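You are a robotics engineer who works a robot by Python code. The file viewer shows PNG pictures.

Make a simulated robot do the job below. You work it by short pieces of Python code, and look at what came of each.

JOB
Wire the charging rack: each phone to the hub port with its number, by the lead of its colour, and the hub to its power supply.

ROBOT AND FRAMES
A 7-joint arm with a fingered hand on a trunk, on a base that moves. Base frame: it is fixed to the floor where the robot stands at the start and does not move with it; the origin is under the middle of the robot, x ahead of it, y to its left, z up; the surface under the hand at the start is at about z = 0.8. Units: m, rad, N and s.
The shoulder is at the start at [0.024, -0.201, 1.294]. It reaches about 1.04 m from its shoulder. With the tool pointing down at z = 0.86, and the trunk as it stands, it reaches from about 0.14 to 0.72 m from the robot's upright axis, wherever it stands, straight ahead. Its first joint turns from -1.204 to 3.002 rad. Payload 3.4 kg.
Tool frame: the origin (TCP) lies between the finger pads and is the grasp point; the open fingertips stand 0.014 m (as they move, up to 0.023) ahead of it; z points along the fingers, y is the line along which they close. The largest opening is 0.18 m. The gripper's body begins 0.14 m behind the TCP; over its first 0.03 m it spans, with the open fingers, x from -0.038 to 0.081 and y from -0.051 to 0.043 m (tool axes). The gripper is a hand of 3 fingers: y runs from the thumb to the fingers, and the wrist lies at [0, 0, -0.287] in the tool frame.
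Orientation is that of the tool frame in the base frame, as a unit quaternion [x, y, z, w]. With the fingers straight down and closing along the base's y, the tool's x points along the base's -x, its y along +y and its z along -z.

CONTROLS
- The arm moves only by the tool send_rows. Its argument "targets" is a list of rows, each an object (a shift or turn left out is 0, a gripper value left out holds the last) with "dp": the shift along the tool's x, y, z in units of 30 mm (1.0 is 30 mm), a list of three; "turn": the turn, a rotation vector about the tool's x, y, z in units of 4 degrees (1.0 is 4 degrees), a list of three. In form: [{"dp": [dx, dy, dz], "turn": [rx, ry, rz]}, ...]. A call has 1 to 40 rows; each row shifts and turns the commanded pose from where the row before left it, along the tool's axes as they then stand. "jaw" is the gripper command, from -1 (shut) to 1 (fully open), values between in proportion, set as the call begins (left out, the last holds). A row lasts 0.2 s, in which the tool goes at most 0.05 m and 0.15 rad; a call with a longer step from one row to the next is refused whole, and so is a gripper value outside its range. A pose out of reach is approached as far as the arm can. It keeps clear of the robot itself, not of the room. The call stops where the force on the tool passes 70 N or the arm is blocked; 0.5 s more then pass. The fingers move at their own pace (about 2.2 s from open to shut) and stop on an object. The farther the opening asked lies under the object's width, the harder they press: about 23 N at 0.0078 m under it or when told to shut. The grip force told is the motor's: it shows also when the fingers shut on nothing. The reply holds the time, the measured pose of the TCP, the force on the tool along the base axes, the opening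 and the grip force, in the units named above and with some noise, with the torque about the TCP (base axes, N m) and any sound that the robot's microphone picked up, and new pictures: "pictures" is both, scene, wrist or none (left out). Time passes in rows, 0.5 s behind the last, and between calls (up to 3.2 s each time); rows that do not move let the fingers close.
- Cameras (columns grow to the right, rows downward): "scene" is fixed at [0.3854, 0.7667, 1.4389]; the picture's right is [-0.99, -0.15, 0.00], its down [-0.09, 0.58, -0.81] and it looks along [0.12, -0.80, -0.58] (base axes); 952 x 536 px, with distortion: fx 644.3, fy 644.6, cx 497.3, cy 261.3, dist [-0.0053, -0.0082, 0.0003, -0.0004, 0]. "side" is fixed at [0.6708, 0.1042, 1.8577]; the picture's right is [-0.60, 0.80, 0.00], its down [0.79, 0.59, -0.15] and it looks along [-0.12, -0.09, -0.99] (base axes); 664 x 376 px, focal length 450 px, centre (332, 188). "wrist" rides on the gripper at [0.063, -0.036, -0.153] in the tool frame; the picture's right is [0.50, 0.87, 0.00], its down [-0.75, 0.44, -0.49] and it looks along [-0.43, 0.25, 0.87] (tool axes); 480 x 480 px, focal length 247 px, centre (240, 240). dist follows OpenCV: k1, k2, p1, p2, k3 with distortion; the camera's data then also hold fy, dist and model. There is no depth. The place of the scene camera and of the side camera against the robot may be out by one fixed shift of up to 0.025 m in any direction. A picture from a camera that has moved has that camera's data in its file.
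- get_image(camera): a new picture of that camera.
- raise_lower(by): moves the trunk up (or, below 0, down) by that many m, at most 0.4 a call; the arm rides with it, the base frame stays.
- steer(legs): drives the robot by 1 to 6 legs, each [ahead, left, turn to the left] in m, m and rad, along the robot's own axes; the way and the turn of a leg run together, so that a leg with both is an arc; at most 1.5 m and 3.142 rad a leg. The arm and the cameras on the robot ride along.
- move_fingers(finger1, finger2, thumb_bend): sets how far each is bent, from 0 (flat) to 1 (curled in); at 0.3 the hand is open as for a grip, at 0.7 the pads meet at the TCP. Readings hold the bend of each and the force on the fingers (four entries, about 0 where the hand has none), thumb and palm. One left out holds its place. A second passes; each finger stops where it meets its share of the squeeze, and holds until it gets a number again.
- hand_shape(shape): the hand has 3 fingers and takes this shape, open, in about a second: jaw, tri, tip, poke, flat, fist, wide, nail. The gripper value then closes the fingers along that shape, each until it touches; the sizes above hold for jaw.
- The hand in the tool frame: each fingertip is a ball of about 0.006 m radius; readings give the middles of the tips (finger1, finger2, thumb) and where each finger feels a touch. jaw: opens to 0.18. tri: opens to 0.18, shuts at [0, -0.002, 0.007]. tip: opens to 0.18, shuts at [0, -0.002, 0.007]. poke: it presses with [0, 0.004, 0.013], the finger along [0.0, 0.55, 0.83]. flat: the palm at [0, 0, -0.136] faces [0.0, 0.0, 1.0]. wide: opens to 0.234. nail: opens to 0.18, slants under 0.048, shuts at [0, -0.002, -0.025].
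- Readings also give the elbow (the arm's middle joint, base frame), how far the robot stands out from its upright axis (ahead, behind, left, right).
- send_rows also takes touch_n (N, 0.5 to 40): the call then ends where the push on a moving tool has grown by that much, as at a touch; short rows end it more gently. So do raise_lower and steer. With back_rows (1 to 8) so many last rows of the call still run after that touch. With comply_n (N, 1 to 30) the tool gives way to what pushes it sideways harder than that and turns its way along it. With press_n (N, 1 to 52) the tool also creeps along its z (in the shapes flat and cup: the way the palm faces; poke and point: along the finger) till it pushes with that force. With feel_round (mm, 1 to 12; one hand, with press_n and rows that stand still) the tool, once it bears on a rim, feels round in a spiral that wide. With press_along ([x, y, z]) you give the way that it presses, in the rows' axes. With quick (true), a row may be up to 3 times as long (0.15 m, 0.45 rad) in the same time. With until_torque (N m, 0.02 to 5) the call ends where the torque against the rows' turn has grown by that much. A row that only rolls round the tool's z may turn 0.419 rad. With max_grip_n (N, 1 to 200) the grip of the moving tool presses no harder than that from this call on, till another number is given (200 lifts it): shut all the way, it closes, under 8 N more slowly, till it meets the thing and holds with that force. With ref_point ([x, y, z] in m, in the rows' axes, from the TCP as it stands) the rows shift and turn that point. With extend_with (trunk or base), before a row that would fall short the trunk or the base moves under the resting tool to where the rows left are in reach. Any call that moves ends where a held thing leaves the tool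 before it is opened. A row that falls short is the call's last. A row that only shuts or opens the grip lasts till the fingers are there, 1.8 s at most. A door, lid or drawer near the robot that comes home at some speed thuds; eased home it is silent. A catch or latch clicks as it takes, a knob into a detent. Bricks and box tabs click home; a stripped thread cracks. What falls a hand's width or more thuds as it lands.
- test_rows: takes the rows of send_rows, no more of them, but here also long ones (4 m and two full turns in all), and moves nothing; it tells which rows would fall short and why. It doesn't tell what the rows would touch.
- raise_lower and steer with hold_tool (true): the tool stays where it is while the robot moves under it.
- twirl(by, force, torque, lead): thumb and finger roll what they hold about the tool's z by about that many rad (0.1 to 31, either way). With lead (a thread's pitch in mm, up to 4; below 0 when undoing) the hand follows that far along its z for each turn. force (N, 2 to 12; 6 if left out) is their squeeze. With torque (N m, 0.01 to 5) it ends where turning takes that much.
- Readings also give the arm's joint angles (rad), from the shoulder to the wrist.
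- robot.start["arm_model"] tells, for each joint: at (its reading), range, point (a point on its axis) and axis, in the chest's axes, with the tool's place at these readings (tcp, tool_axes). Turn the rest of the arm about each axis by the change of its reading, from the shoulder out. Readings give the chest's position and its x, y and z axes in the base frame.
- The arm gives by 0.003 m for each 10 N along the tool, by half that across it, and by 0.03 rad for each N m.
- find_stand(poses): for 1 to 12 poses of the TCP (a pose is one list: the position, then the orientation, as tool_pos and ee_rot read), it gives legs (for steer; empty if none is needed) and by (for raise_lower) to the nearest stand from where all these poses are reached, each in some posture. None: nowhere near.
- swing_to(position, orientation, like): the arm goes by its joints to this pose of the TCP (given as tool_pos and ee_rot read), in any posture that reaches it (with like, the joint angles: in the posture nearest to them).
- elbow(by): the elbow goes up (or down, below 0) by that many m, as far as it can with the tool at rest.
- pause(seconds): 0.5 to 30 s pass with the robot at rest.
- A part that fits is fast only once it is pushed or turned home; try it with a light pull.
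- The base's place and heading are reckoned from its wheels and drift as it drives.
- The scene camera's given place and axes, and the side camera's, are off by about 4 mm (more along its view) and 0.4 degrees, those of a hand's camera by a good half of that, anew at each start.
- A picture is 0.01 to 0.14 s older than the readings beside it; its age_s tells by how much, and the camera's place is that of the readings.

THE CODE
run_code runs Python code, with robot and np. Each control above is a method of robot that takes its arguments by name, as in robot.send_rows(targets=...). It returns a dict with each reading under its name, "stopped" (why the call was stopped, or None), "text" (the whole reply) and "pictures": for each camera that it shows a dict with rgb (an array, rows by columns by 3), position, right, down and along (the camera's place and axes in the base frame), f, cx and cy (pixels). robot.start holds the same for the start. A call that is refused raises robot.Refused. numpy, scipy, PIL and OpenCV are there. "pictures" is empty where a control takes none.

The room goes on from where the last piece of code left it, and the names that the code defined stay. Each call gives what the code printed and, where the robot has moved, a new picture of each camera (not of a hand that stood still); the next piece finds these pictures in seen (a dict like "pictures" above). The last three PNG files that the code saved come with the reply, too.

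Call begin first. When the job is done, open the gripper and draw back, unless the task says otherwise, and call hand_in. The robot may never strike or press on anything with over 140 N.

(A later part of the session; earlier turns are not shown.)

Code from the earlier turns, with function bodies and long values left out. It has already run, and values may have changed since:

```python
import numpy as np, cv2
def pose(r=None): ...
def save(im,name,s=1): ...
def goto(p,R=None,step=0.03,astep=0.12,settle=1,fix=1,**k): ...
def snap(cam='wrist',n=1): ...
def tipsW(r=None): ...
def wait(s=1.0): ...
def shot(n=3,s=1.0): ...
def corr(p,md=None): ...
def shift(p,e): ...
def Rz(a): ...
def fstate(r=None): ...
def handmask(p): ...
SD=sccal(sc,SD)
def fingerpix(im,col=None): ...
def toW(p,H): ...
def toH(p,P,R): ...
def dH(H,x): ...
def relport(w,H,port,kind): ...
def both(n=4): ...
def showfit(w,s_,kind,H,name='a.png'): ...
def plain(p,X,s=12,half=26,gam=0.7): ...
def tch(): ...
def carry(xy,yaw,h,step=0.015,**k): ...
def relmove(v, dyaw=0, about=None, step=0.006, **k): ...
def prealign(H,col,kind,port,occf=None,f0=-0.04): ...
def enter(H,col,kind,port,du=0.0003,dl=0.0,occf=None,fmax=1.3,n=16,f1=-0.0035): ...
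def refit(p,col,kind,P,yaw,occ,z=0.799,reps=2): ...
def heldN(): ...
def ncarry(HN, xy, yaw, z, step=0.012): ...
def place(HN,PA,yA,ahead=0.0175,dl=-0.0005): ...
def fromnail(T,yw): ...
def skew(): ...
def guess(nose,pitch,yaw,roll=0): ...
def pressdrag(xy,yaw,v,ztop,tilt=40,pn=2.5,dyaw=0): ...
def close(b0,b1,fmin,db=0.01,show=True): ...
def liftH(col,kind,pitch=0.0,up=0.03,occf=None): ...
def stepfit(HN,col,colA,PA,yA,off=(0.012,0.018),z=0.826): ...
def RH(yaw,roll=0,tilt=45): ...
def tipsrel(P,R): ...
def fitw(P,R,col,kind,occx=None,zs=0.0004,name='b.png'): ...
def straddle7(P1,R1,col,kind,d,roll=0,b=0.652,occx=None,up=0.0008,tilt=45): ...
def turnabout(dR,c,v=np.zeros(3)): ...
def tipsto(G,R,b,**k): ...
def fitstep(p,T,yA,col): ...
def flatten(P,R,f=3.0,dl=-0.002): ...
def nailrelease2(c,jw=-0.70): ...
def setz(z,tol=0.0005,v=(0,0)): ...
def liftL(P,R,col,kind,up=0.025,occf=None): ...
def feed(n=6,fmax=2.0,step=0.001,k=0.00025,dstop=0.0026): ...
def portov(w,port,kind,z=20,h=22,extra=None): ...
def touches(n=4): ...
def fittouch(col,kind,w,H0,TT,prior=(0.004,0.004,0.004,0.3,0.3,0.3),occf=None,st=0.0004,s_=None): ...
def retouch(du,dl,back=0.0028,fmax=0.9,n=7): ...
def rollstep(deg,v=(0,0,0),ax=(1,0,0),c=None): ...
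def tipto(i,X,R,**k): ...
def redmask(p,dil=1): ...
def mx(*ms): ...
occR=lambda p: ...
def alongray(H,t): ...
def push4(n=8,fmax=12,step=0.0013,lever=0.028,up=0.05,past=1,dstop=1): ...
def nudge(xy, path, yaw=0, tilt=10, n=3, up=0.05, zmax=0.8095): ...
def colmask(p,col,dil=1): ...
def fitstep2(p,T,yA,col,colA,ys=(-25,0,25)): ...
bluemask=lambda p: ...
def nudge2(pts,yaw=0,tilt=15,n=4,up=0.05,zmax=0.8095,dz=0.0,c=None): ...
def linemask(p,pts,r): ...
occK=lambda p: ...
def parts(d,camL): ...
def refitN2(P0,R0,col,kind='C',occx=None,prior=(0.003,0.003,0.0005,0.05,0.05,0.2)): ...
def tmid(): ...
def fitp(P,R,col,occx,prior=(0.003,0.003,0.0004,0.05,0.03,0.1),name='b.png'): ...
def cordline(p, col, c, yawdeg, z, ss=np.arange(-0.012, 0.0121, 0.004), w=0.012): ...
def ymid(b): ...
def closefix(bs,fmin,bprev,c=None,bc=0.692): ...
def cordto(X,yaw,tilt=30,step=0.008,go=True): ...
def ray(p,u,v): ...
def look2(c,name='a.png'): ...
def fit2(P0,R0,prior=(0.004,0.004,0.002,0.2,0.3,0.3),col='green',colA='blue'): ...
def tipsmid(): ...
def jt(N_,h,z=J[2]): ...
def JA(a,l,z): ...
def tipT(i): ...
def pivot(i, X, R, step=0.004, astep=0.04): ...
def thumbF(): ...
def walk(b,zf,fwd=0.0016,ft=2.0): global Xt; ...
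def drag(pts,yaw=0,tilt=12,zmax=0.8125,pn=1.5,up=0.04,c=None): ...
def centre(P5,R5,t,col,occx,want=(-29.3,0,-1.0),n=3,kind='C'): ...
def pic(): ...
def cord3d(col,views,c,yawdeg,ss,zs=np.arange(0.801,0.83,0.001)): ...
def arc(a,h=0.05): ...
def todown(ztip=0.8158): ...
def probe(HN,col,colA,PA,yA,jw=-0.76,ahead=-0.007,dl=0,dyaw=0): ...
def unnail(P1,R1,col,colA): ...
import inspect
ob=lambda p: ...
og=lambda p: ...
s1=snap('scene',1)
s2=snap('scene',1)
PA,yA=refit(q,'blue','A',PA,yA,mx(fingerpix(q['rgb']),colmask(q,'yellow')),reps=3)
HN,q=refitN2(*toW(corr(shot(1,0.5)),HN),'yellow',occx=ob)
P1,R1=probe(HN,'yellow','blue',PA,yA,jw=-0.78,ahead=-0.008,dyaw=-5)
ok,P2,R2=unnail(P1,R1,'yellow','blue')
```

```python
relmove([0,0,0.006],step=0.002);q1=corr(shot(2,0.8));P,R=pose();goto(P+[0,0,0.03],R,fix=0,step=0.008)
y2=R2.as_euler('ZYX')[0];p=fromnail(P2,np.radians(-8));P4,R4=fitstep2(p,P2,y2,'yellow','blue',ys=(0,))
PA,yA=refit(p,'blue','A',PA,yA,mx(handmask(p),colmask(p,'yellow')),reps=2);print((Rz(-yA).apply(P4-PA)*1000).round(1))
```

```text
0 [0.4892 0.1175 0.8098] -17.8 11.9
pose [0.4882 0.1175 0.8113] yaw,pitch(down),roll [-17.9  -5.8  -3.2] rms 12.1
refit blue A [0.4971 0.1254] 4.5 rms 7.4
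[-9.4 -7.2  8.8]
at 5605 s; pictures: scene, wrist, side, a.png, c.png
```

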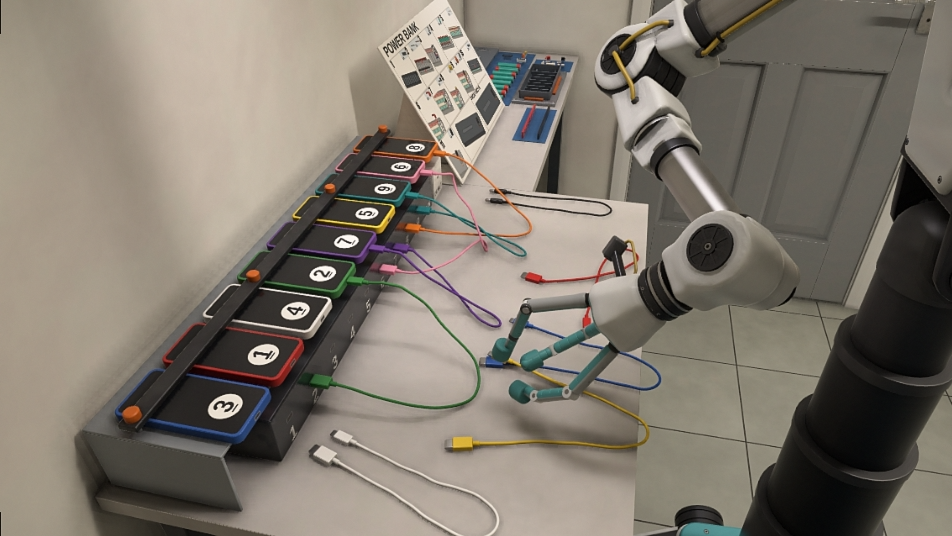

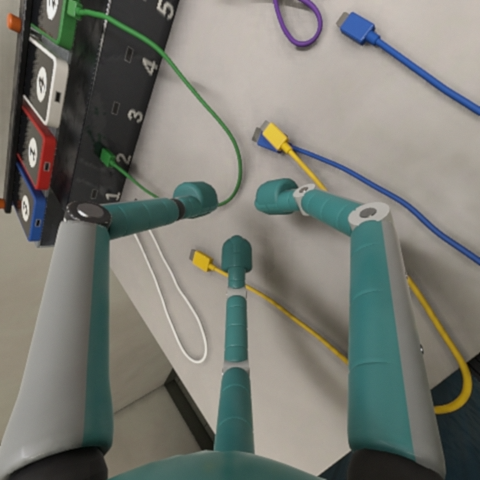

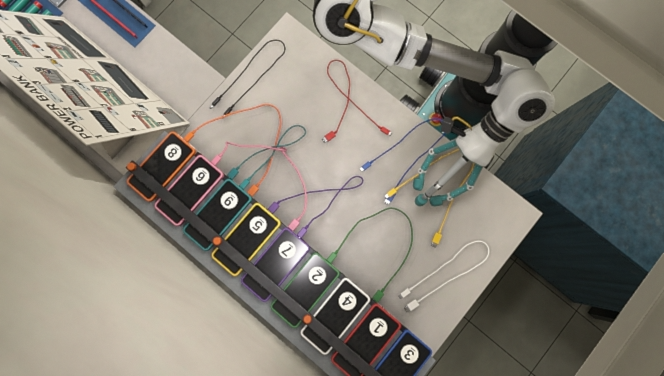

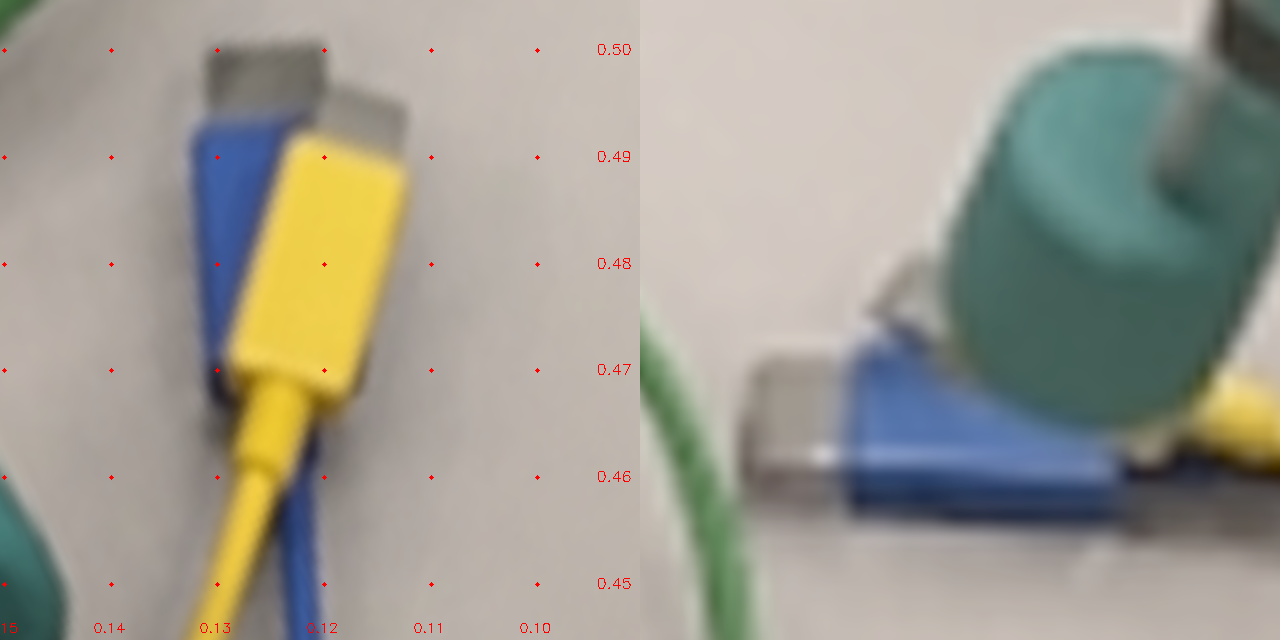

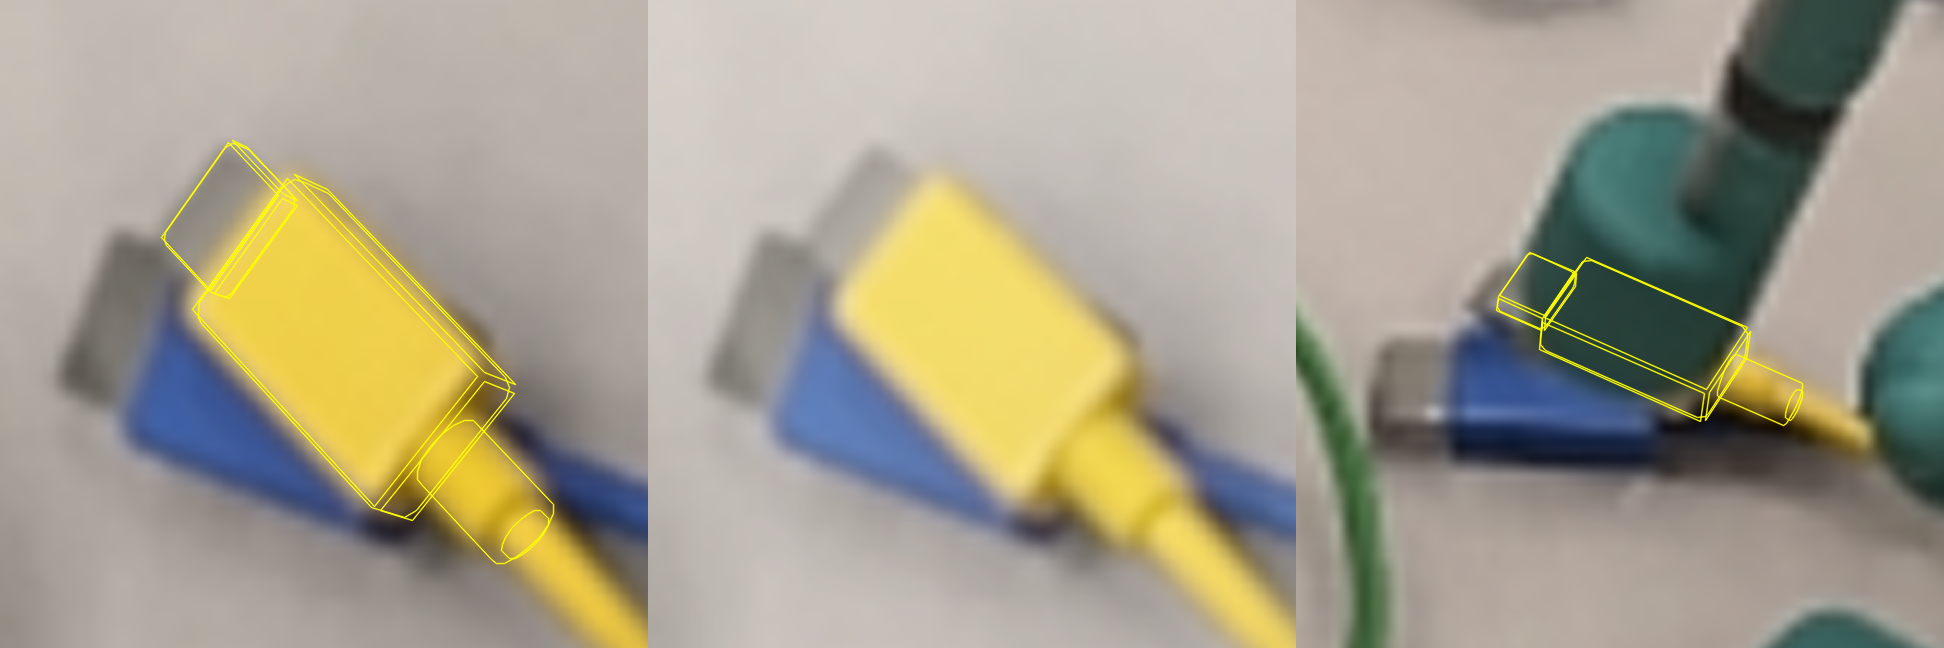

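```python
def centre2(P5,R5,t,col,occx,wx=-27.0,wz=0.8092,n=4):
    for k in range(n):
        e=np.array([wx/1e3,0,0])-t.mean(0);dz=wz-tipsW()[:2,2].mean()
        if abs(e[0])<0.0007 and abs(e[1])<0.0008 and abs(dz)<0.0006: break
        v=Rz(R5.as_euler('ZYX')[0]).apply([e[0],e[1],0])*0.7;v[2]=np.clip(0.6*dz,-0.001,0.001);relmove(v,step=0.002);wait(0.5)
        P5,R5,t=fitw(P5,R5,col,'C',occx=occx)
    return P5,R5,t
P4=np.array([0.4892,0.1175,0.8098]);R4=Rz(np.radians(-17.8))
P5,R5,t=straddle7(P4,R4,'yellow','C',0.0283,roll=0,b=0.666,tilt=36,occx=ob)
P5,R5,t=centre2(P5,R5,t,'yellow',ob)
```

```text
down True [0.8077 0.8082 0.9121]
pose [0.489  0.1188 0.8104] yaw,pitch(down),roll [-18.6  -4.7   8.5] rms 9.9
tips in plug frame [[-28.9, -15.3, 2.2], [-28.2, 10.9, -2.1]] tip z [0.8072 0.8068]
pose [0.4891 0.1185 0.8111] yaw,pitch(down),roll [-19.4  -6.    7.1] rms 9.4
tips in plug frame [[-26.3, -13.1, 3.3], [-26.9, 12.4, -0.1]] tip z [0.8092 0.8089]
at 5619 s; pictures: scene, wrist, side, b.png
```

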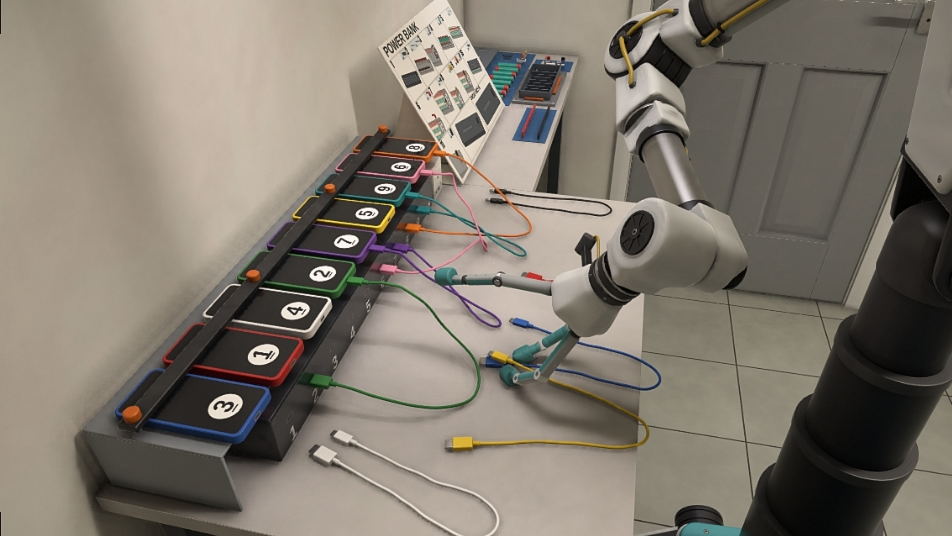

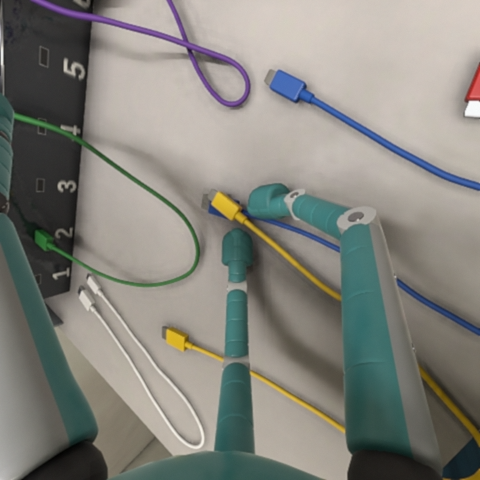

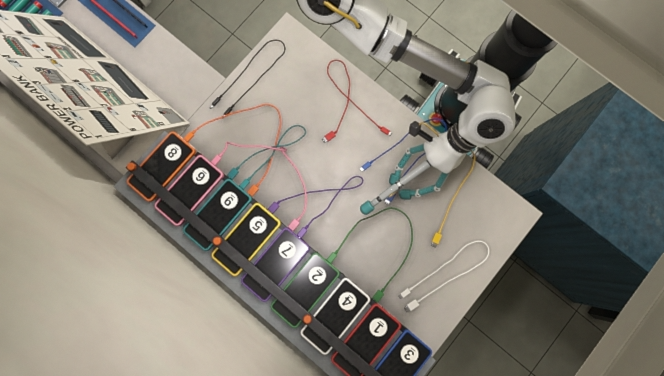

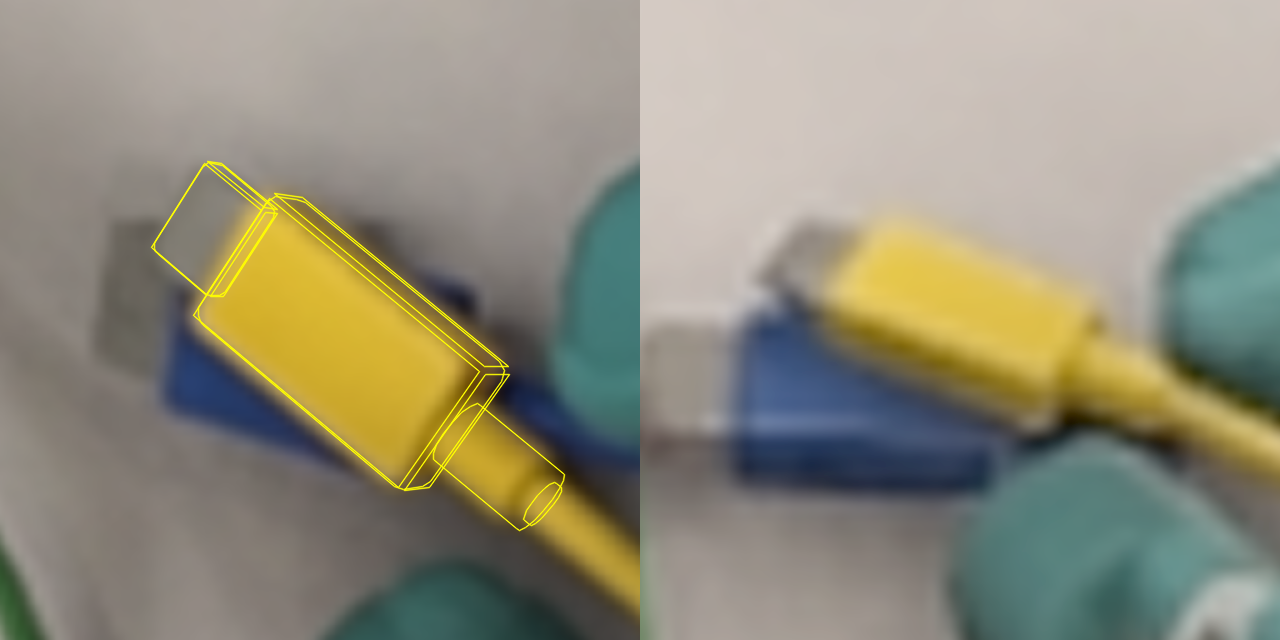

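```python
relmove(Rz(np.radians(-18)).apply([0.0007,0.0002,0.0001]),step=0.002);wait(0.5);print(tipsW())
ok=close(0.678,0.705,3.2,db=0.008);tch()
q=corr(shot(3,0.5));s_=shift(snap('scene',4),SD)
save(np.hstack([plain(q,P5-R5.apply([0.015,0,0]),10,32),plain(s_,P5-R5.apply([0.015,0,0]),16,20)]),'b.png')
```

```text
[[0.4591 0.1149 0.8088]
 [0.4672 0.1395 0.8085]
 [0.5622 0.0938 0.913 ]]
0.678 [[11.0, 7.4, 8.2], [-11.2, 7.0, 8.0]] [0.1, 0.0] [0.67, 0.67] [0.8083 0.8089]
0.686 [[10.2, 4.8, 7.9], [-9.2, 6.9, 8.8]] [0.0, 0.0] [0.68, 0.68] [0.8101 0.8083]
0.694 [[7.7, 5.3, 7.7], [-8.4, 4.7, 8.0]] [2.1, 1.9] [0.69, 0.69] [0.8101 0.8103]
0.702 [[6.8, 2.2, 6.6], [-6.8, 2.2, 6.6]] [4.5, 4.7] [0.7, 0.7] [0.8127 0.8128]
   touch [[2.6, 2.0, 6.2], [-2.8, 2.0, 6.3]] below centre [-0.5 -0.3] tip z [0.8127 0.8128]
at 5626 s; pictures: scene, wrist, side, b.png
```

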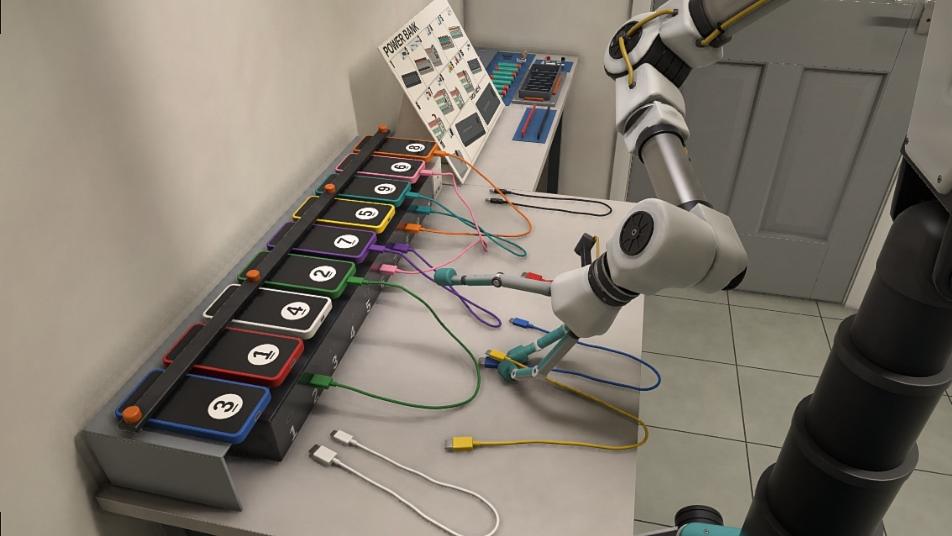

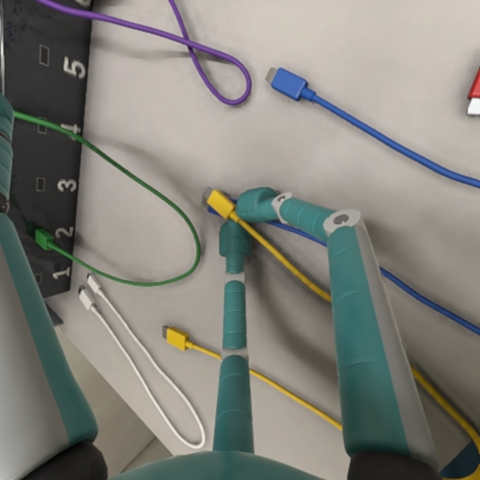

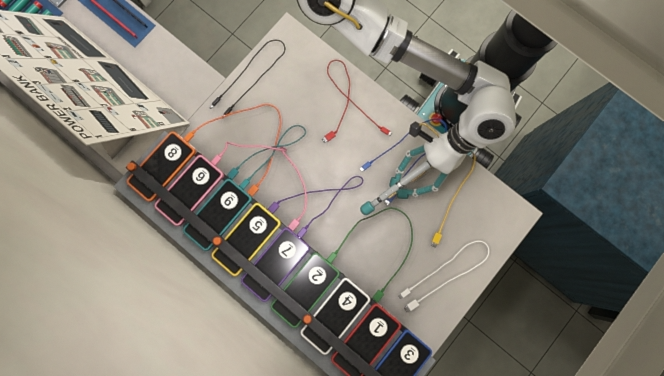

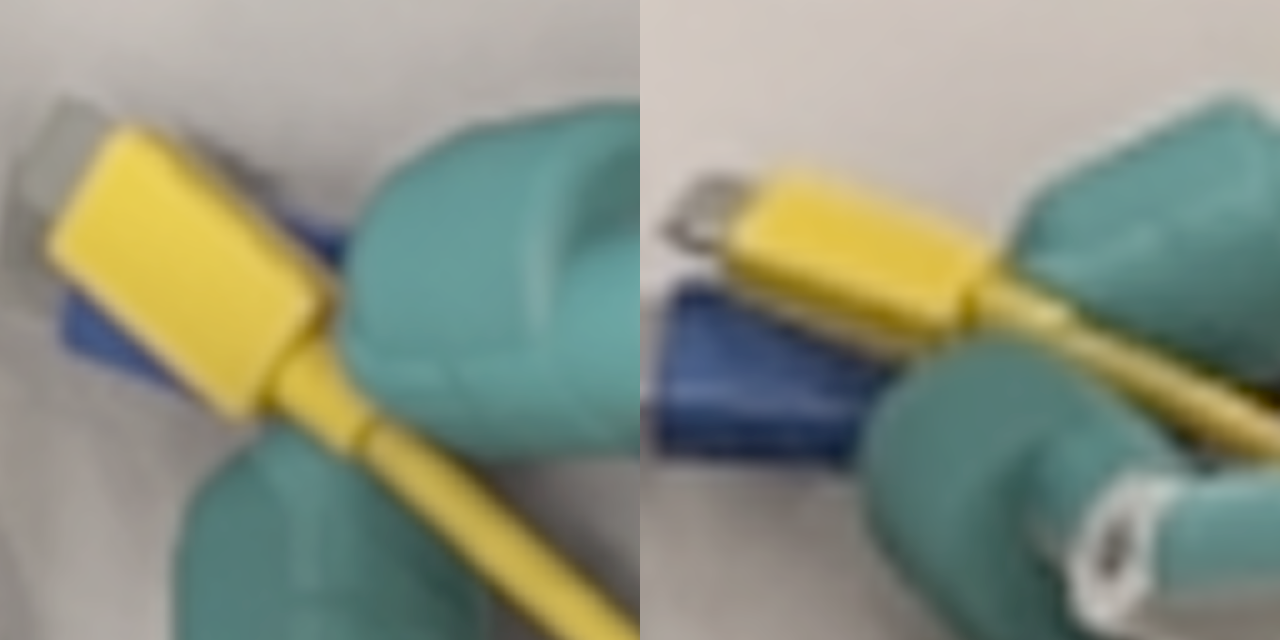

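```python
def liftC(col,P5,R5,q,occf):
    u=(q['position']-P5);u/=np.linalg.norm(u)
    H0=toH(q,P5+u*0.003+R5.apply([0.004,0,0]),Rz(R5.as_euler('ZYX')[0]))
    relmove([0,0,0.008],step=0.002);relmove([0,0,0.017],step=0.004);fstate()
    w,s_=both();TT=touches(3)
    H=fittouch(col,'C',w,H0,TT,prior=(.003,.003,.003,.15,.2,.15),occf=occf,s_=s_,st=0.0008)
    P,R=toW(w,H);print(P,R.as_euler('ZYX',degrees=True));showfit(w,s_,'C',H,'b.png');tch();return H
H=liftC('yellow',P5,R5,q,og)
carry([0.48,0.10],-18,0.12,step=0.008);tch();s1=snap('scene',1)
carry([0.52,-0.02],-15,0.14,step=0.008);tch()
```

```text
tips [[6.8, 2.2, 6.6], [-6.8, 2.2, 6.6], [0.4, -138.4, -15.6]] f 4.6 4.7 0.0 g 4.5 w 0.1269 F [-0.2, -0.2, 0.1] z 0.8444
no rack features
d [1.8 2.6 0.4] [4.1 0.5 1.1] +- [0.15 0.12 0.19] [2.  0.8 0.5] rms 8.79 touch [[-26.3, -4.4, -0.6], [-26.9, 1.4, -0.6]]
[0.4925 0.1197 0.8386] [-18.1077   0.4693   4.073 ]
   touch [[3.2, 2.1, 6.5], [-3.2, 1.5, 5.6]] below centre [-0.1 -1.2] tip z [0.8376 0.8377]
at [0.48 0.1 ] -18 0.12 F [0.9, 0.3, -0.3] ff [4.6, 4.7]
   touch [[3.1, 2.2, 6.0], [-2.8, 2.0, 6.1]] below centre [-0.5 -0.5] tip z [0.926 0.926]
at [ 0.52 -0.02] -15 0.14 F [-0.1, 0.3, -0.8] ff [4.6, 4.7]
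   touch [[3.0, 2.4, 6.2], [-3.1, 1.8, 6.3]] below centre [-0.2 -0.4] tip z [0.9493 0.9494]
at 5642 s; pictures: scene, wrist, side, b.png
```

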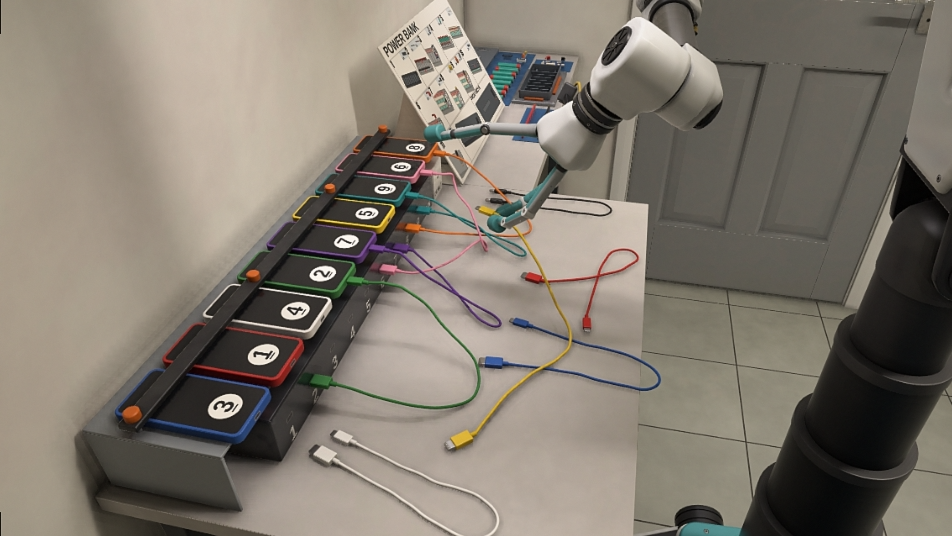

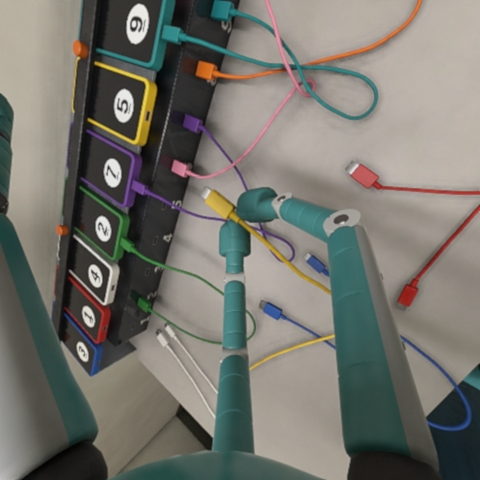

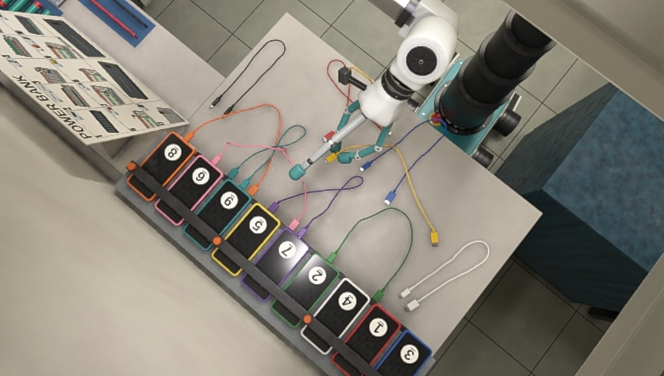

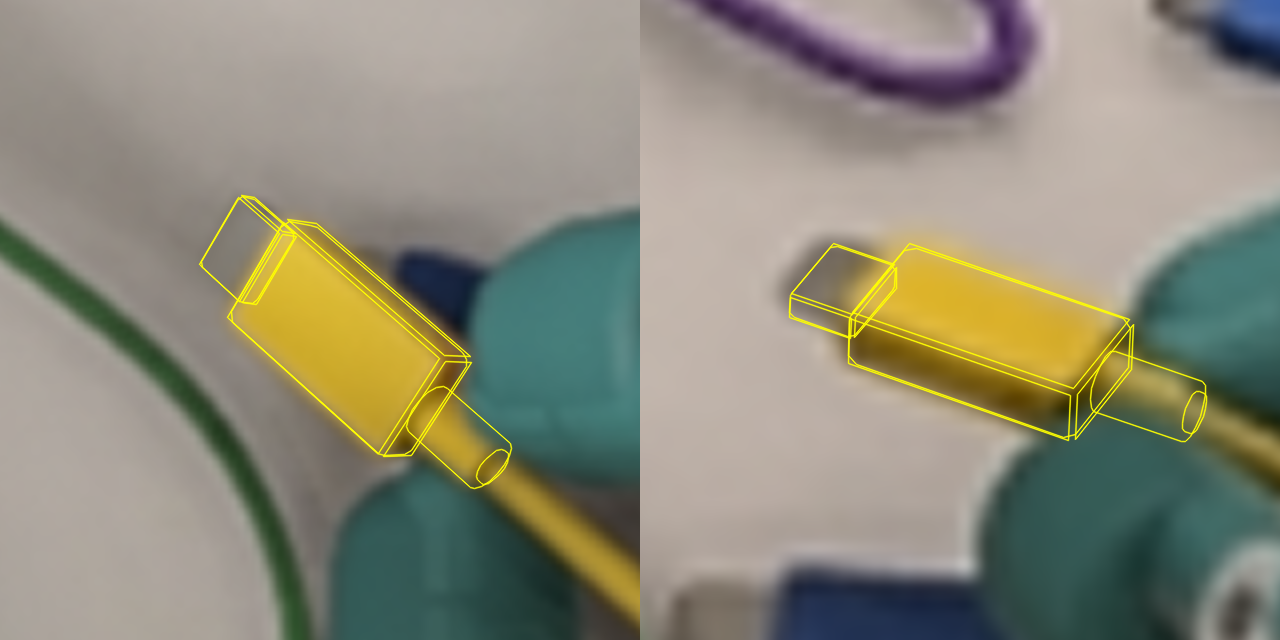

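```python
carry([0.60,-0.055],-5,0.11,step=0.008);tch()
H,w=prealign(H,'yellow','C','pyellow');tch()
```

```text
at [ 0.6   -0.055] -5 0.11 F [-0.7, 0.4, 0.5] ff [4.5, 4.6]
   touch [[2.7, 1.8, 6.1], [-3.0, 2.0, 6.4]] below centre [-0.6 -0.3] tip z [0.9164 0.9164]
q [1.11, 0.93, -1.84, 2.07, 0.29, -1.19, -1.54] elbow [0.27, -0.34, 1.25]
reg ['Lpurple', 'pyellow', 'Lyellow', 'Lteal'] shift mm [1.1 0.8 0.2] res px 0.14
in hand: d(f,l,u) mm [0.7 0.8 1.4] roll,pitch,yaw [-6.5 -5.8 -1.5] +- [0.22 0.22 0.4 ] [3.2 1.6 0.9] rms 10.4
nose to pyellow (f,l,u) mm [-39.68   0.82   5.8 ] roll,pitch,yaw [-6.7 -6.  -1.2]
aligned [-11.69   0.38  -0.04]
reg ['Lpurple', 'pyellow', 'Lyellow'] shift mm [ 1.  -0.1  0.8] res px 0.26
in hand: d(f,l,u) mm [-0.4 -0.5  1.8] roll,pitch,yaw [ 2.  -3.9 -0.8] +- [0.12 0.17 0.25] [2.1 1.1 0.7] rms 9.2
nose to pyellow (f,l,u) mm [-12.09  -0.19   2.15] roll,pitch,yaw [ 2.  -4.  -0.6]
   touch [[3.1, 2.2, 6.2], [-2.9, 2.1, 6.0]] below centre [-0.5 -0.4] tip z [0.8956 0.8962]
at 5655 s; pictures: scene, wrist, side, b.png
```

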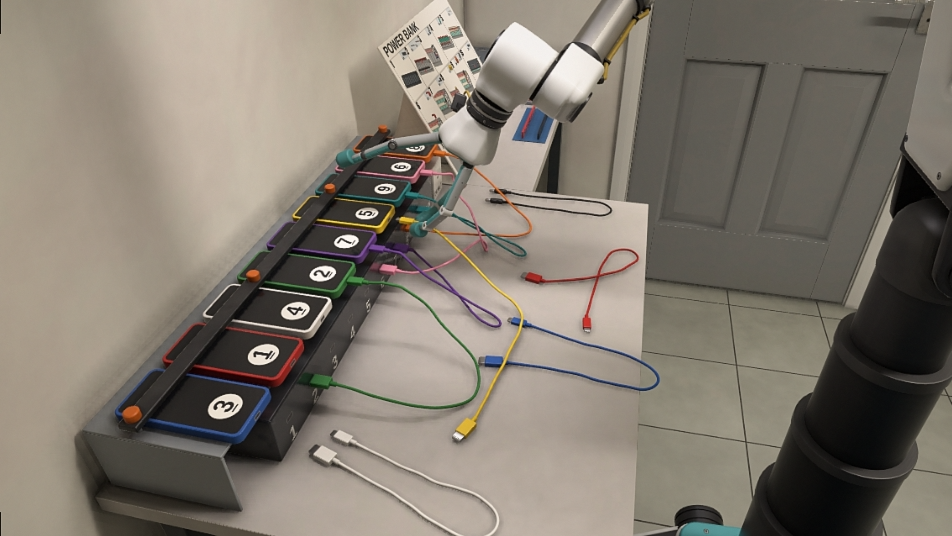

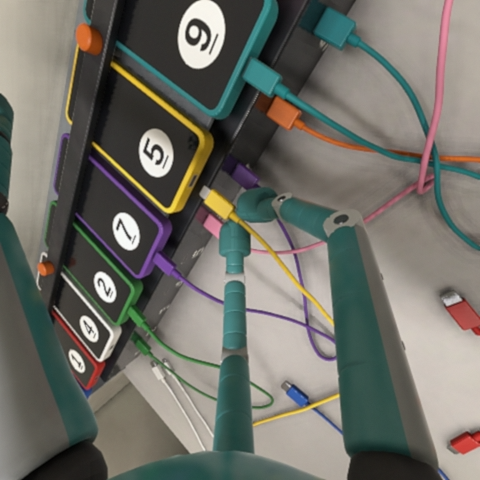

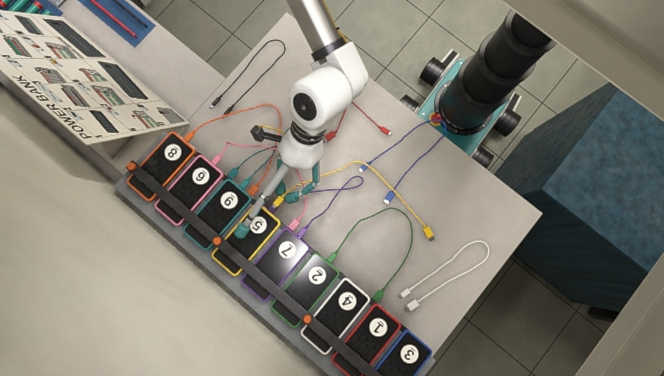

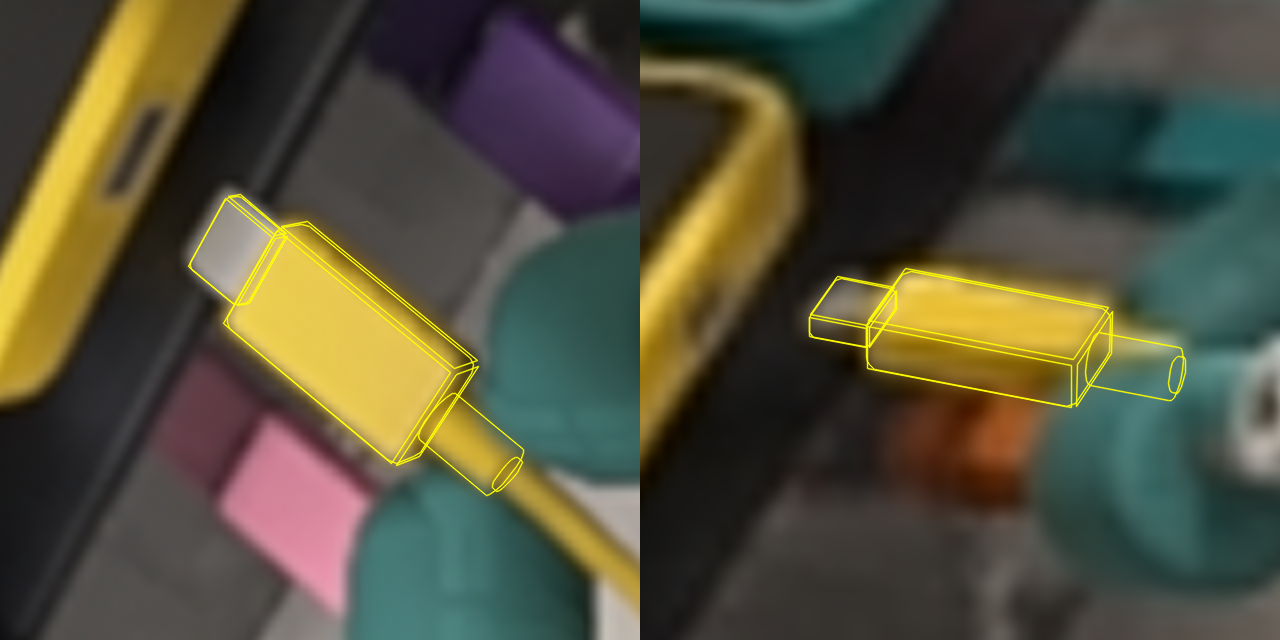

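```python
w,s_=both(5);TT=touches(3)
H=fittouch('yellow','C',w,H,TT,prior=(.002,.002,.002,.05,.1,.1),s_=s_,st=0.0005);relport(w,H,'pyellow','C');showfit(w,s_,'C',H,'b.png')
```

```text
reg ['Lpurple', 'pyellow', 'Lyellow'] shift mm [ 1.  -0.1  0.8] res px 0.22
d [-0.   0.  -0.1] [-0.3  0.8  0.4] +- [0.11 0.15 0.24] [1.8 1.  0.6] rms 9.02 touch [[-28.9, -4.4, -0.6], [-28.6, 1.4, -0.8]]
nose to pyellow (f,l,u) mm [-12.13  -0.15   2.02] roll,pitch,yaw [ 1.7 -3.3 -0.2]
at 5658 s; pictures: scene, wrist, side, b.png
```

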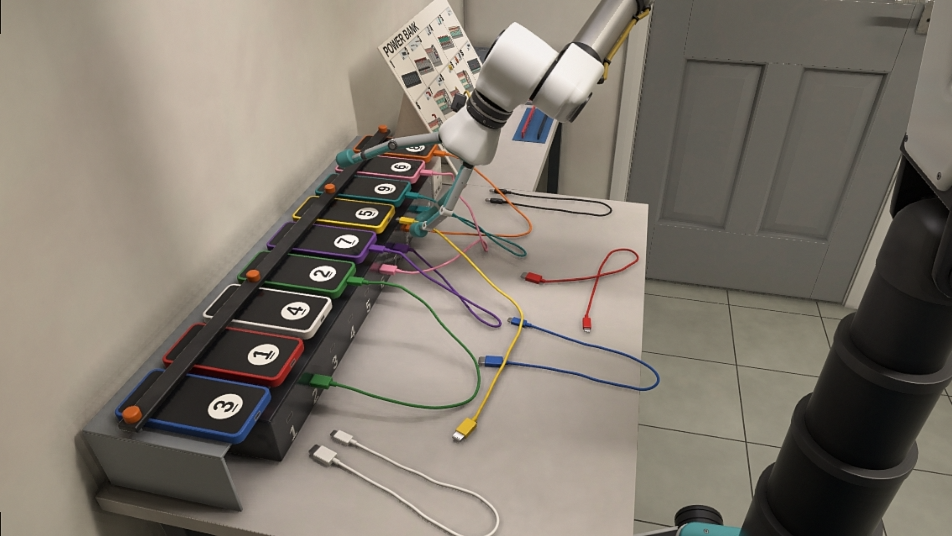

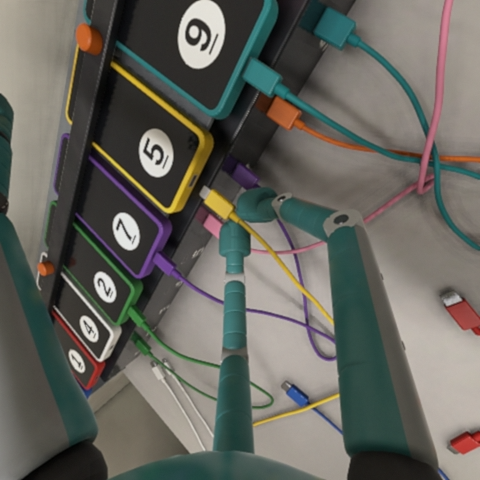

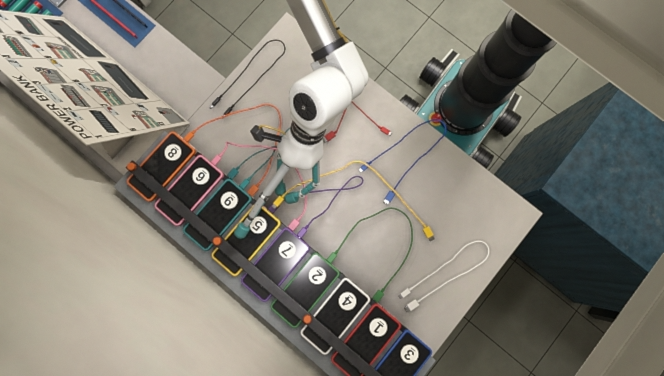

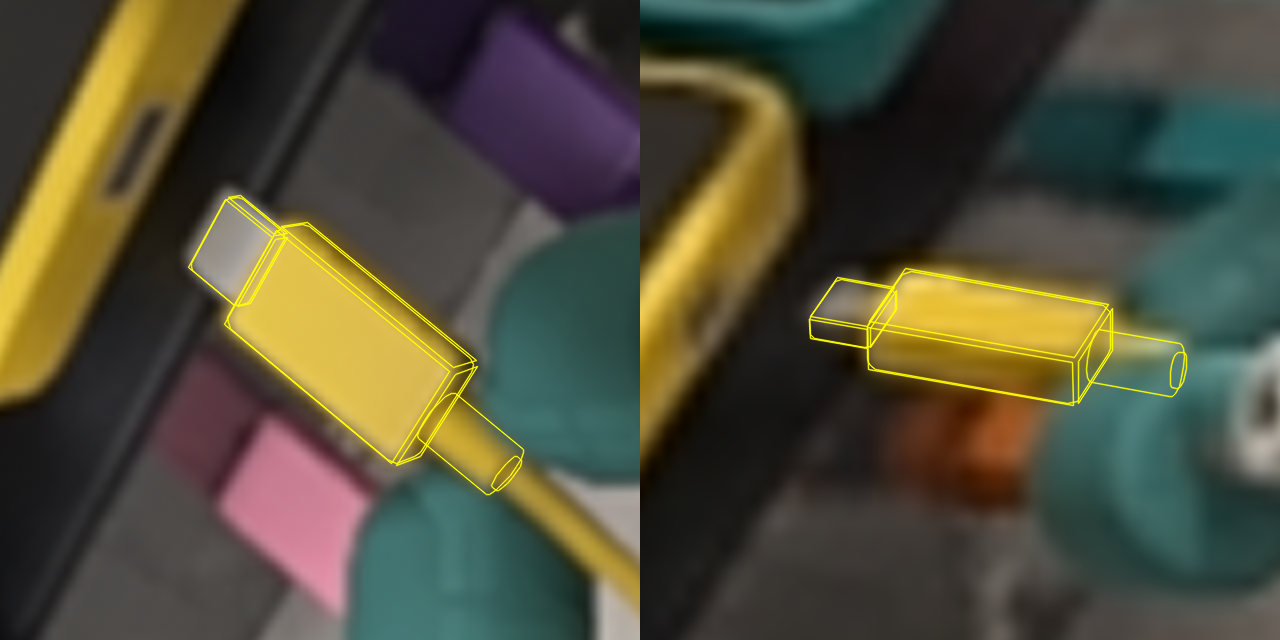

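```python
H=dH(H,np.array([0.0003,0,0,0,np.radians(2),0]));relport(w,H,'pyellow','C')
r=enter(H,'yellow','C','pyellow',du=0.0008,dl=0,fmax=0.9)
```

```text
nose to pyellow (f,l,u) mm [-11.82  -0.14   1.82] roll,pitch,yaw [ 1.7 -1.3 -0.2]
aligned [-3.1  -0.35  0.77]
   [-2.4  0.7  0.3] [ 0.3 -0.2  0.1]
   [-2.5  0.5  0.9] [-0.  -0.   0.5]
   [-1.   0.5  0.9] [-0.  -0.3  0.1]
   [-0.1 -0.5  0.4] [-0.6 -0.3  0.4]
   [ 0.7 -0.5  1.1] [-1.8 -0.1  0.5]
hand [ 0.7 -0.5  1.1] depth -0.5 side -0.1 pitch -1 yaw 1 rms 9 F [-1.5 -0.   0.1] ff [4.7, 4.9]
at 5671 s; pictures: scene, wrist, side, a.png
```

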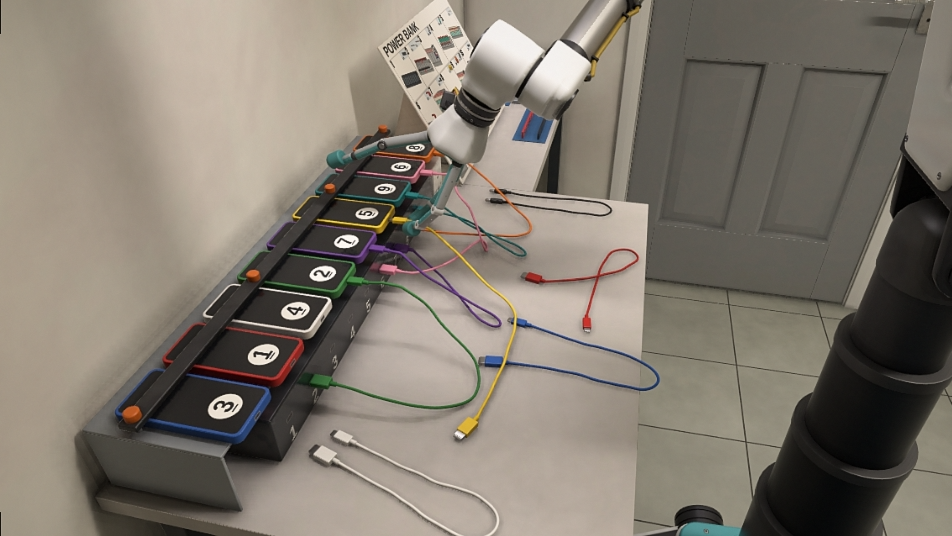

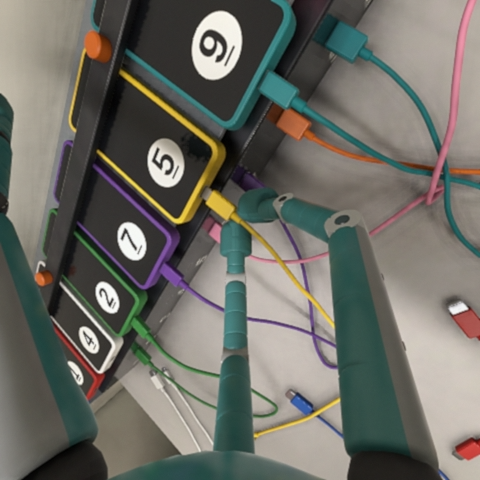

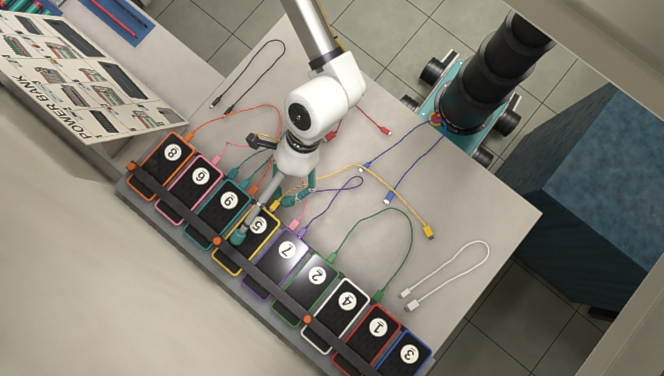

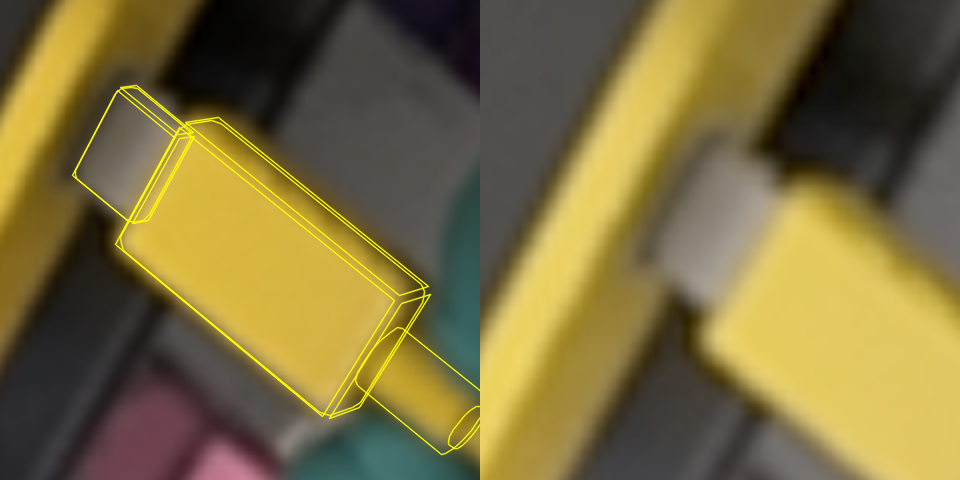

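```python
x,F=push4(n=5,fmax=4.5,step=0.0012,up=0.0);tch()
```

```text
balls [-35.1  -1.2   1.6] depth 0.0 side -0.1 pitch 1 yaw -0 F [-2.4 -0.2 -0.1] [4.9, 5.0]
balls [-33.   -0.8   0.5] depth 0.2 side 0.0 pitch -0 yaw 0 F [-2.5  0.1  0.1] [4.9, 5.1]
balls [-32.2  -1.2  -0.2] depth 0.5 side -0.2 pitch 1 yaw 1 F [-3.6 -0.3  0.1] [5.1, 5.4]
balls [-32.2   0.4  -0.6] depth 0.7 side -0.1 pitch -0 yaw 0 F [-3.9 -0.3  0.4] [5.3, 5.6]
balls [-33.3  -0.1  -1.3] depth 0.7 side -0.1 pitch -1 yaw -0 F [-4.4 -0.1  0.3] [5.4, 5.5]
tips [[7.2, 5.3, 7.3], [-5.7, 5.5, 6.8], [0.4, -138.4, -15.6]] f 5.4 5.5 0.0 g 5.5 w 0.1296 F [-4.38, 0.35, 0.0] z 0.9029
   touch [[3.3, 4.2, 7.1], [-2.3, 4.0, 6.0]] below centre [-0.8 -1.4] tip z [0.8938 0.8944]
at 5678 s; pictures: scene, wrist, side, a.png
```

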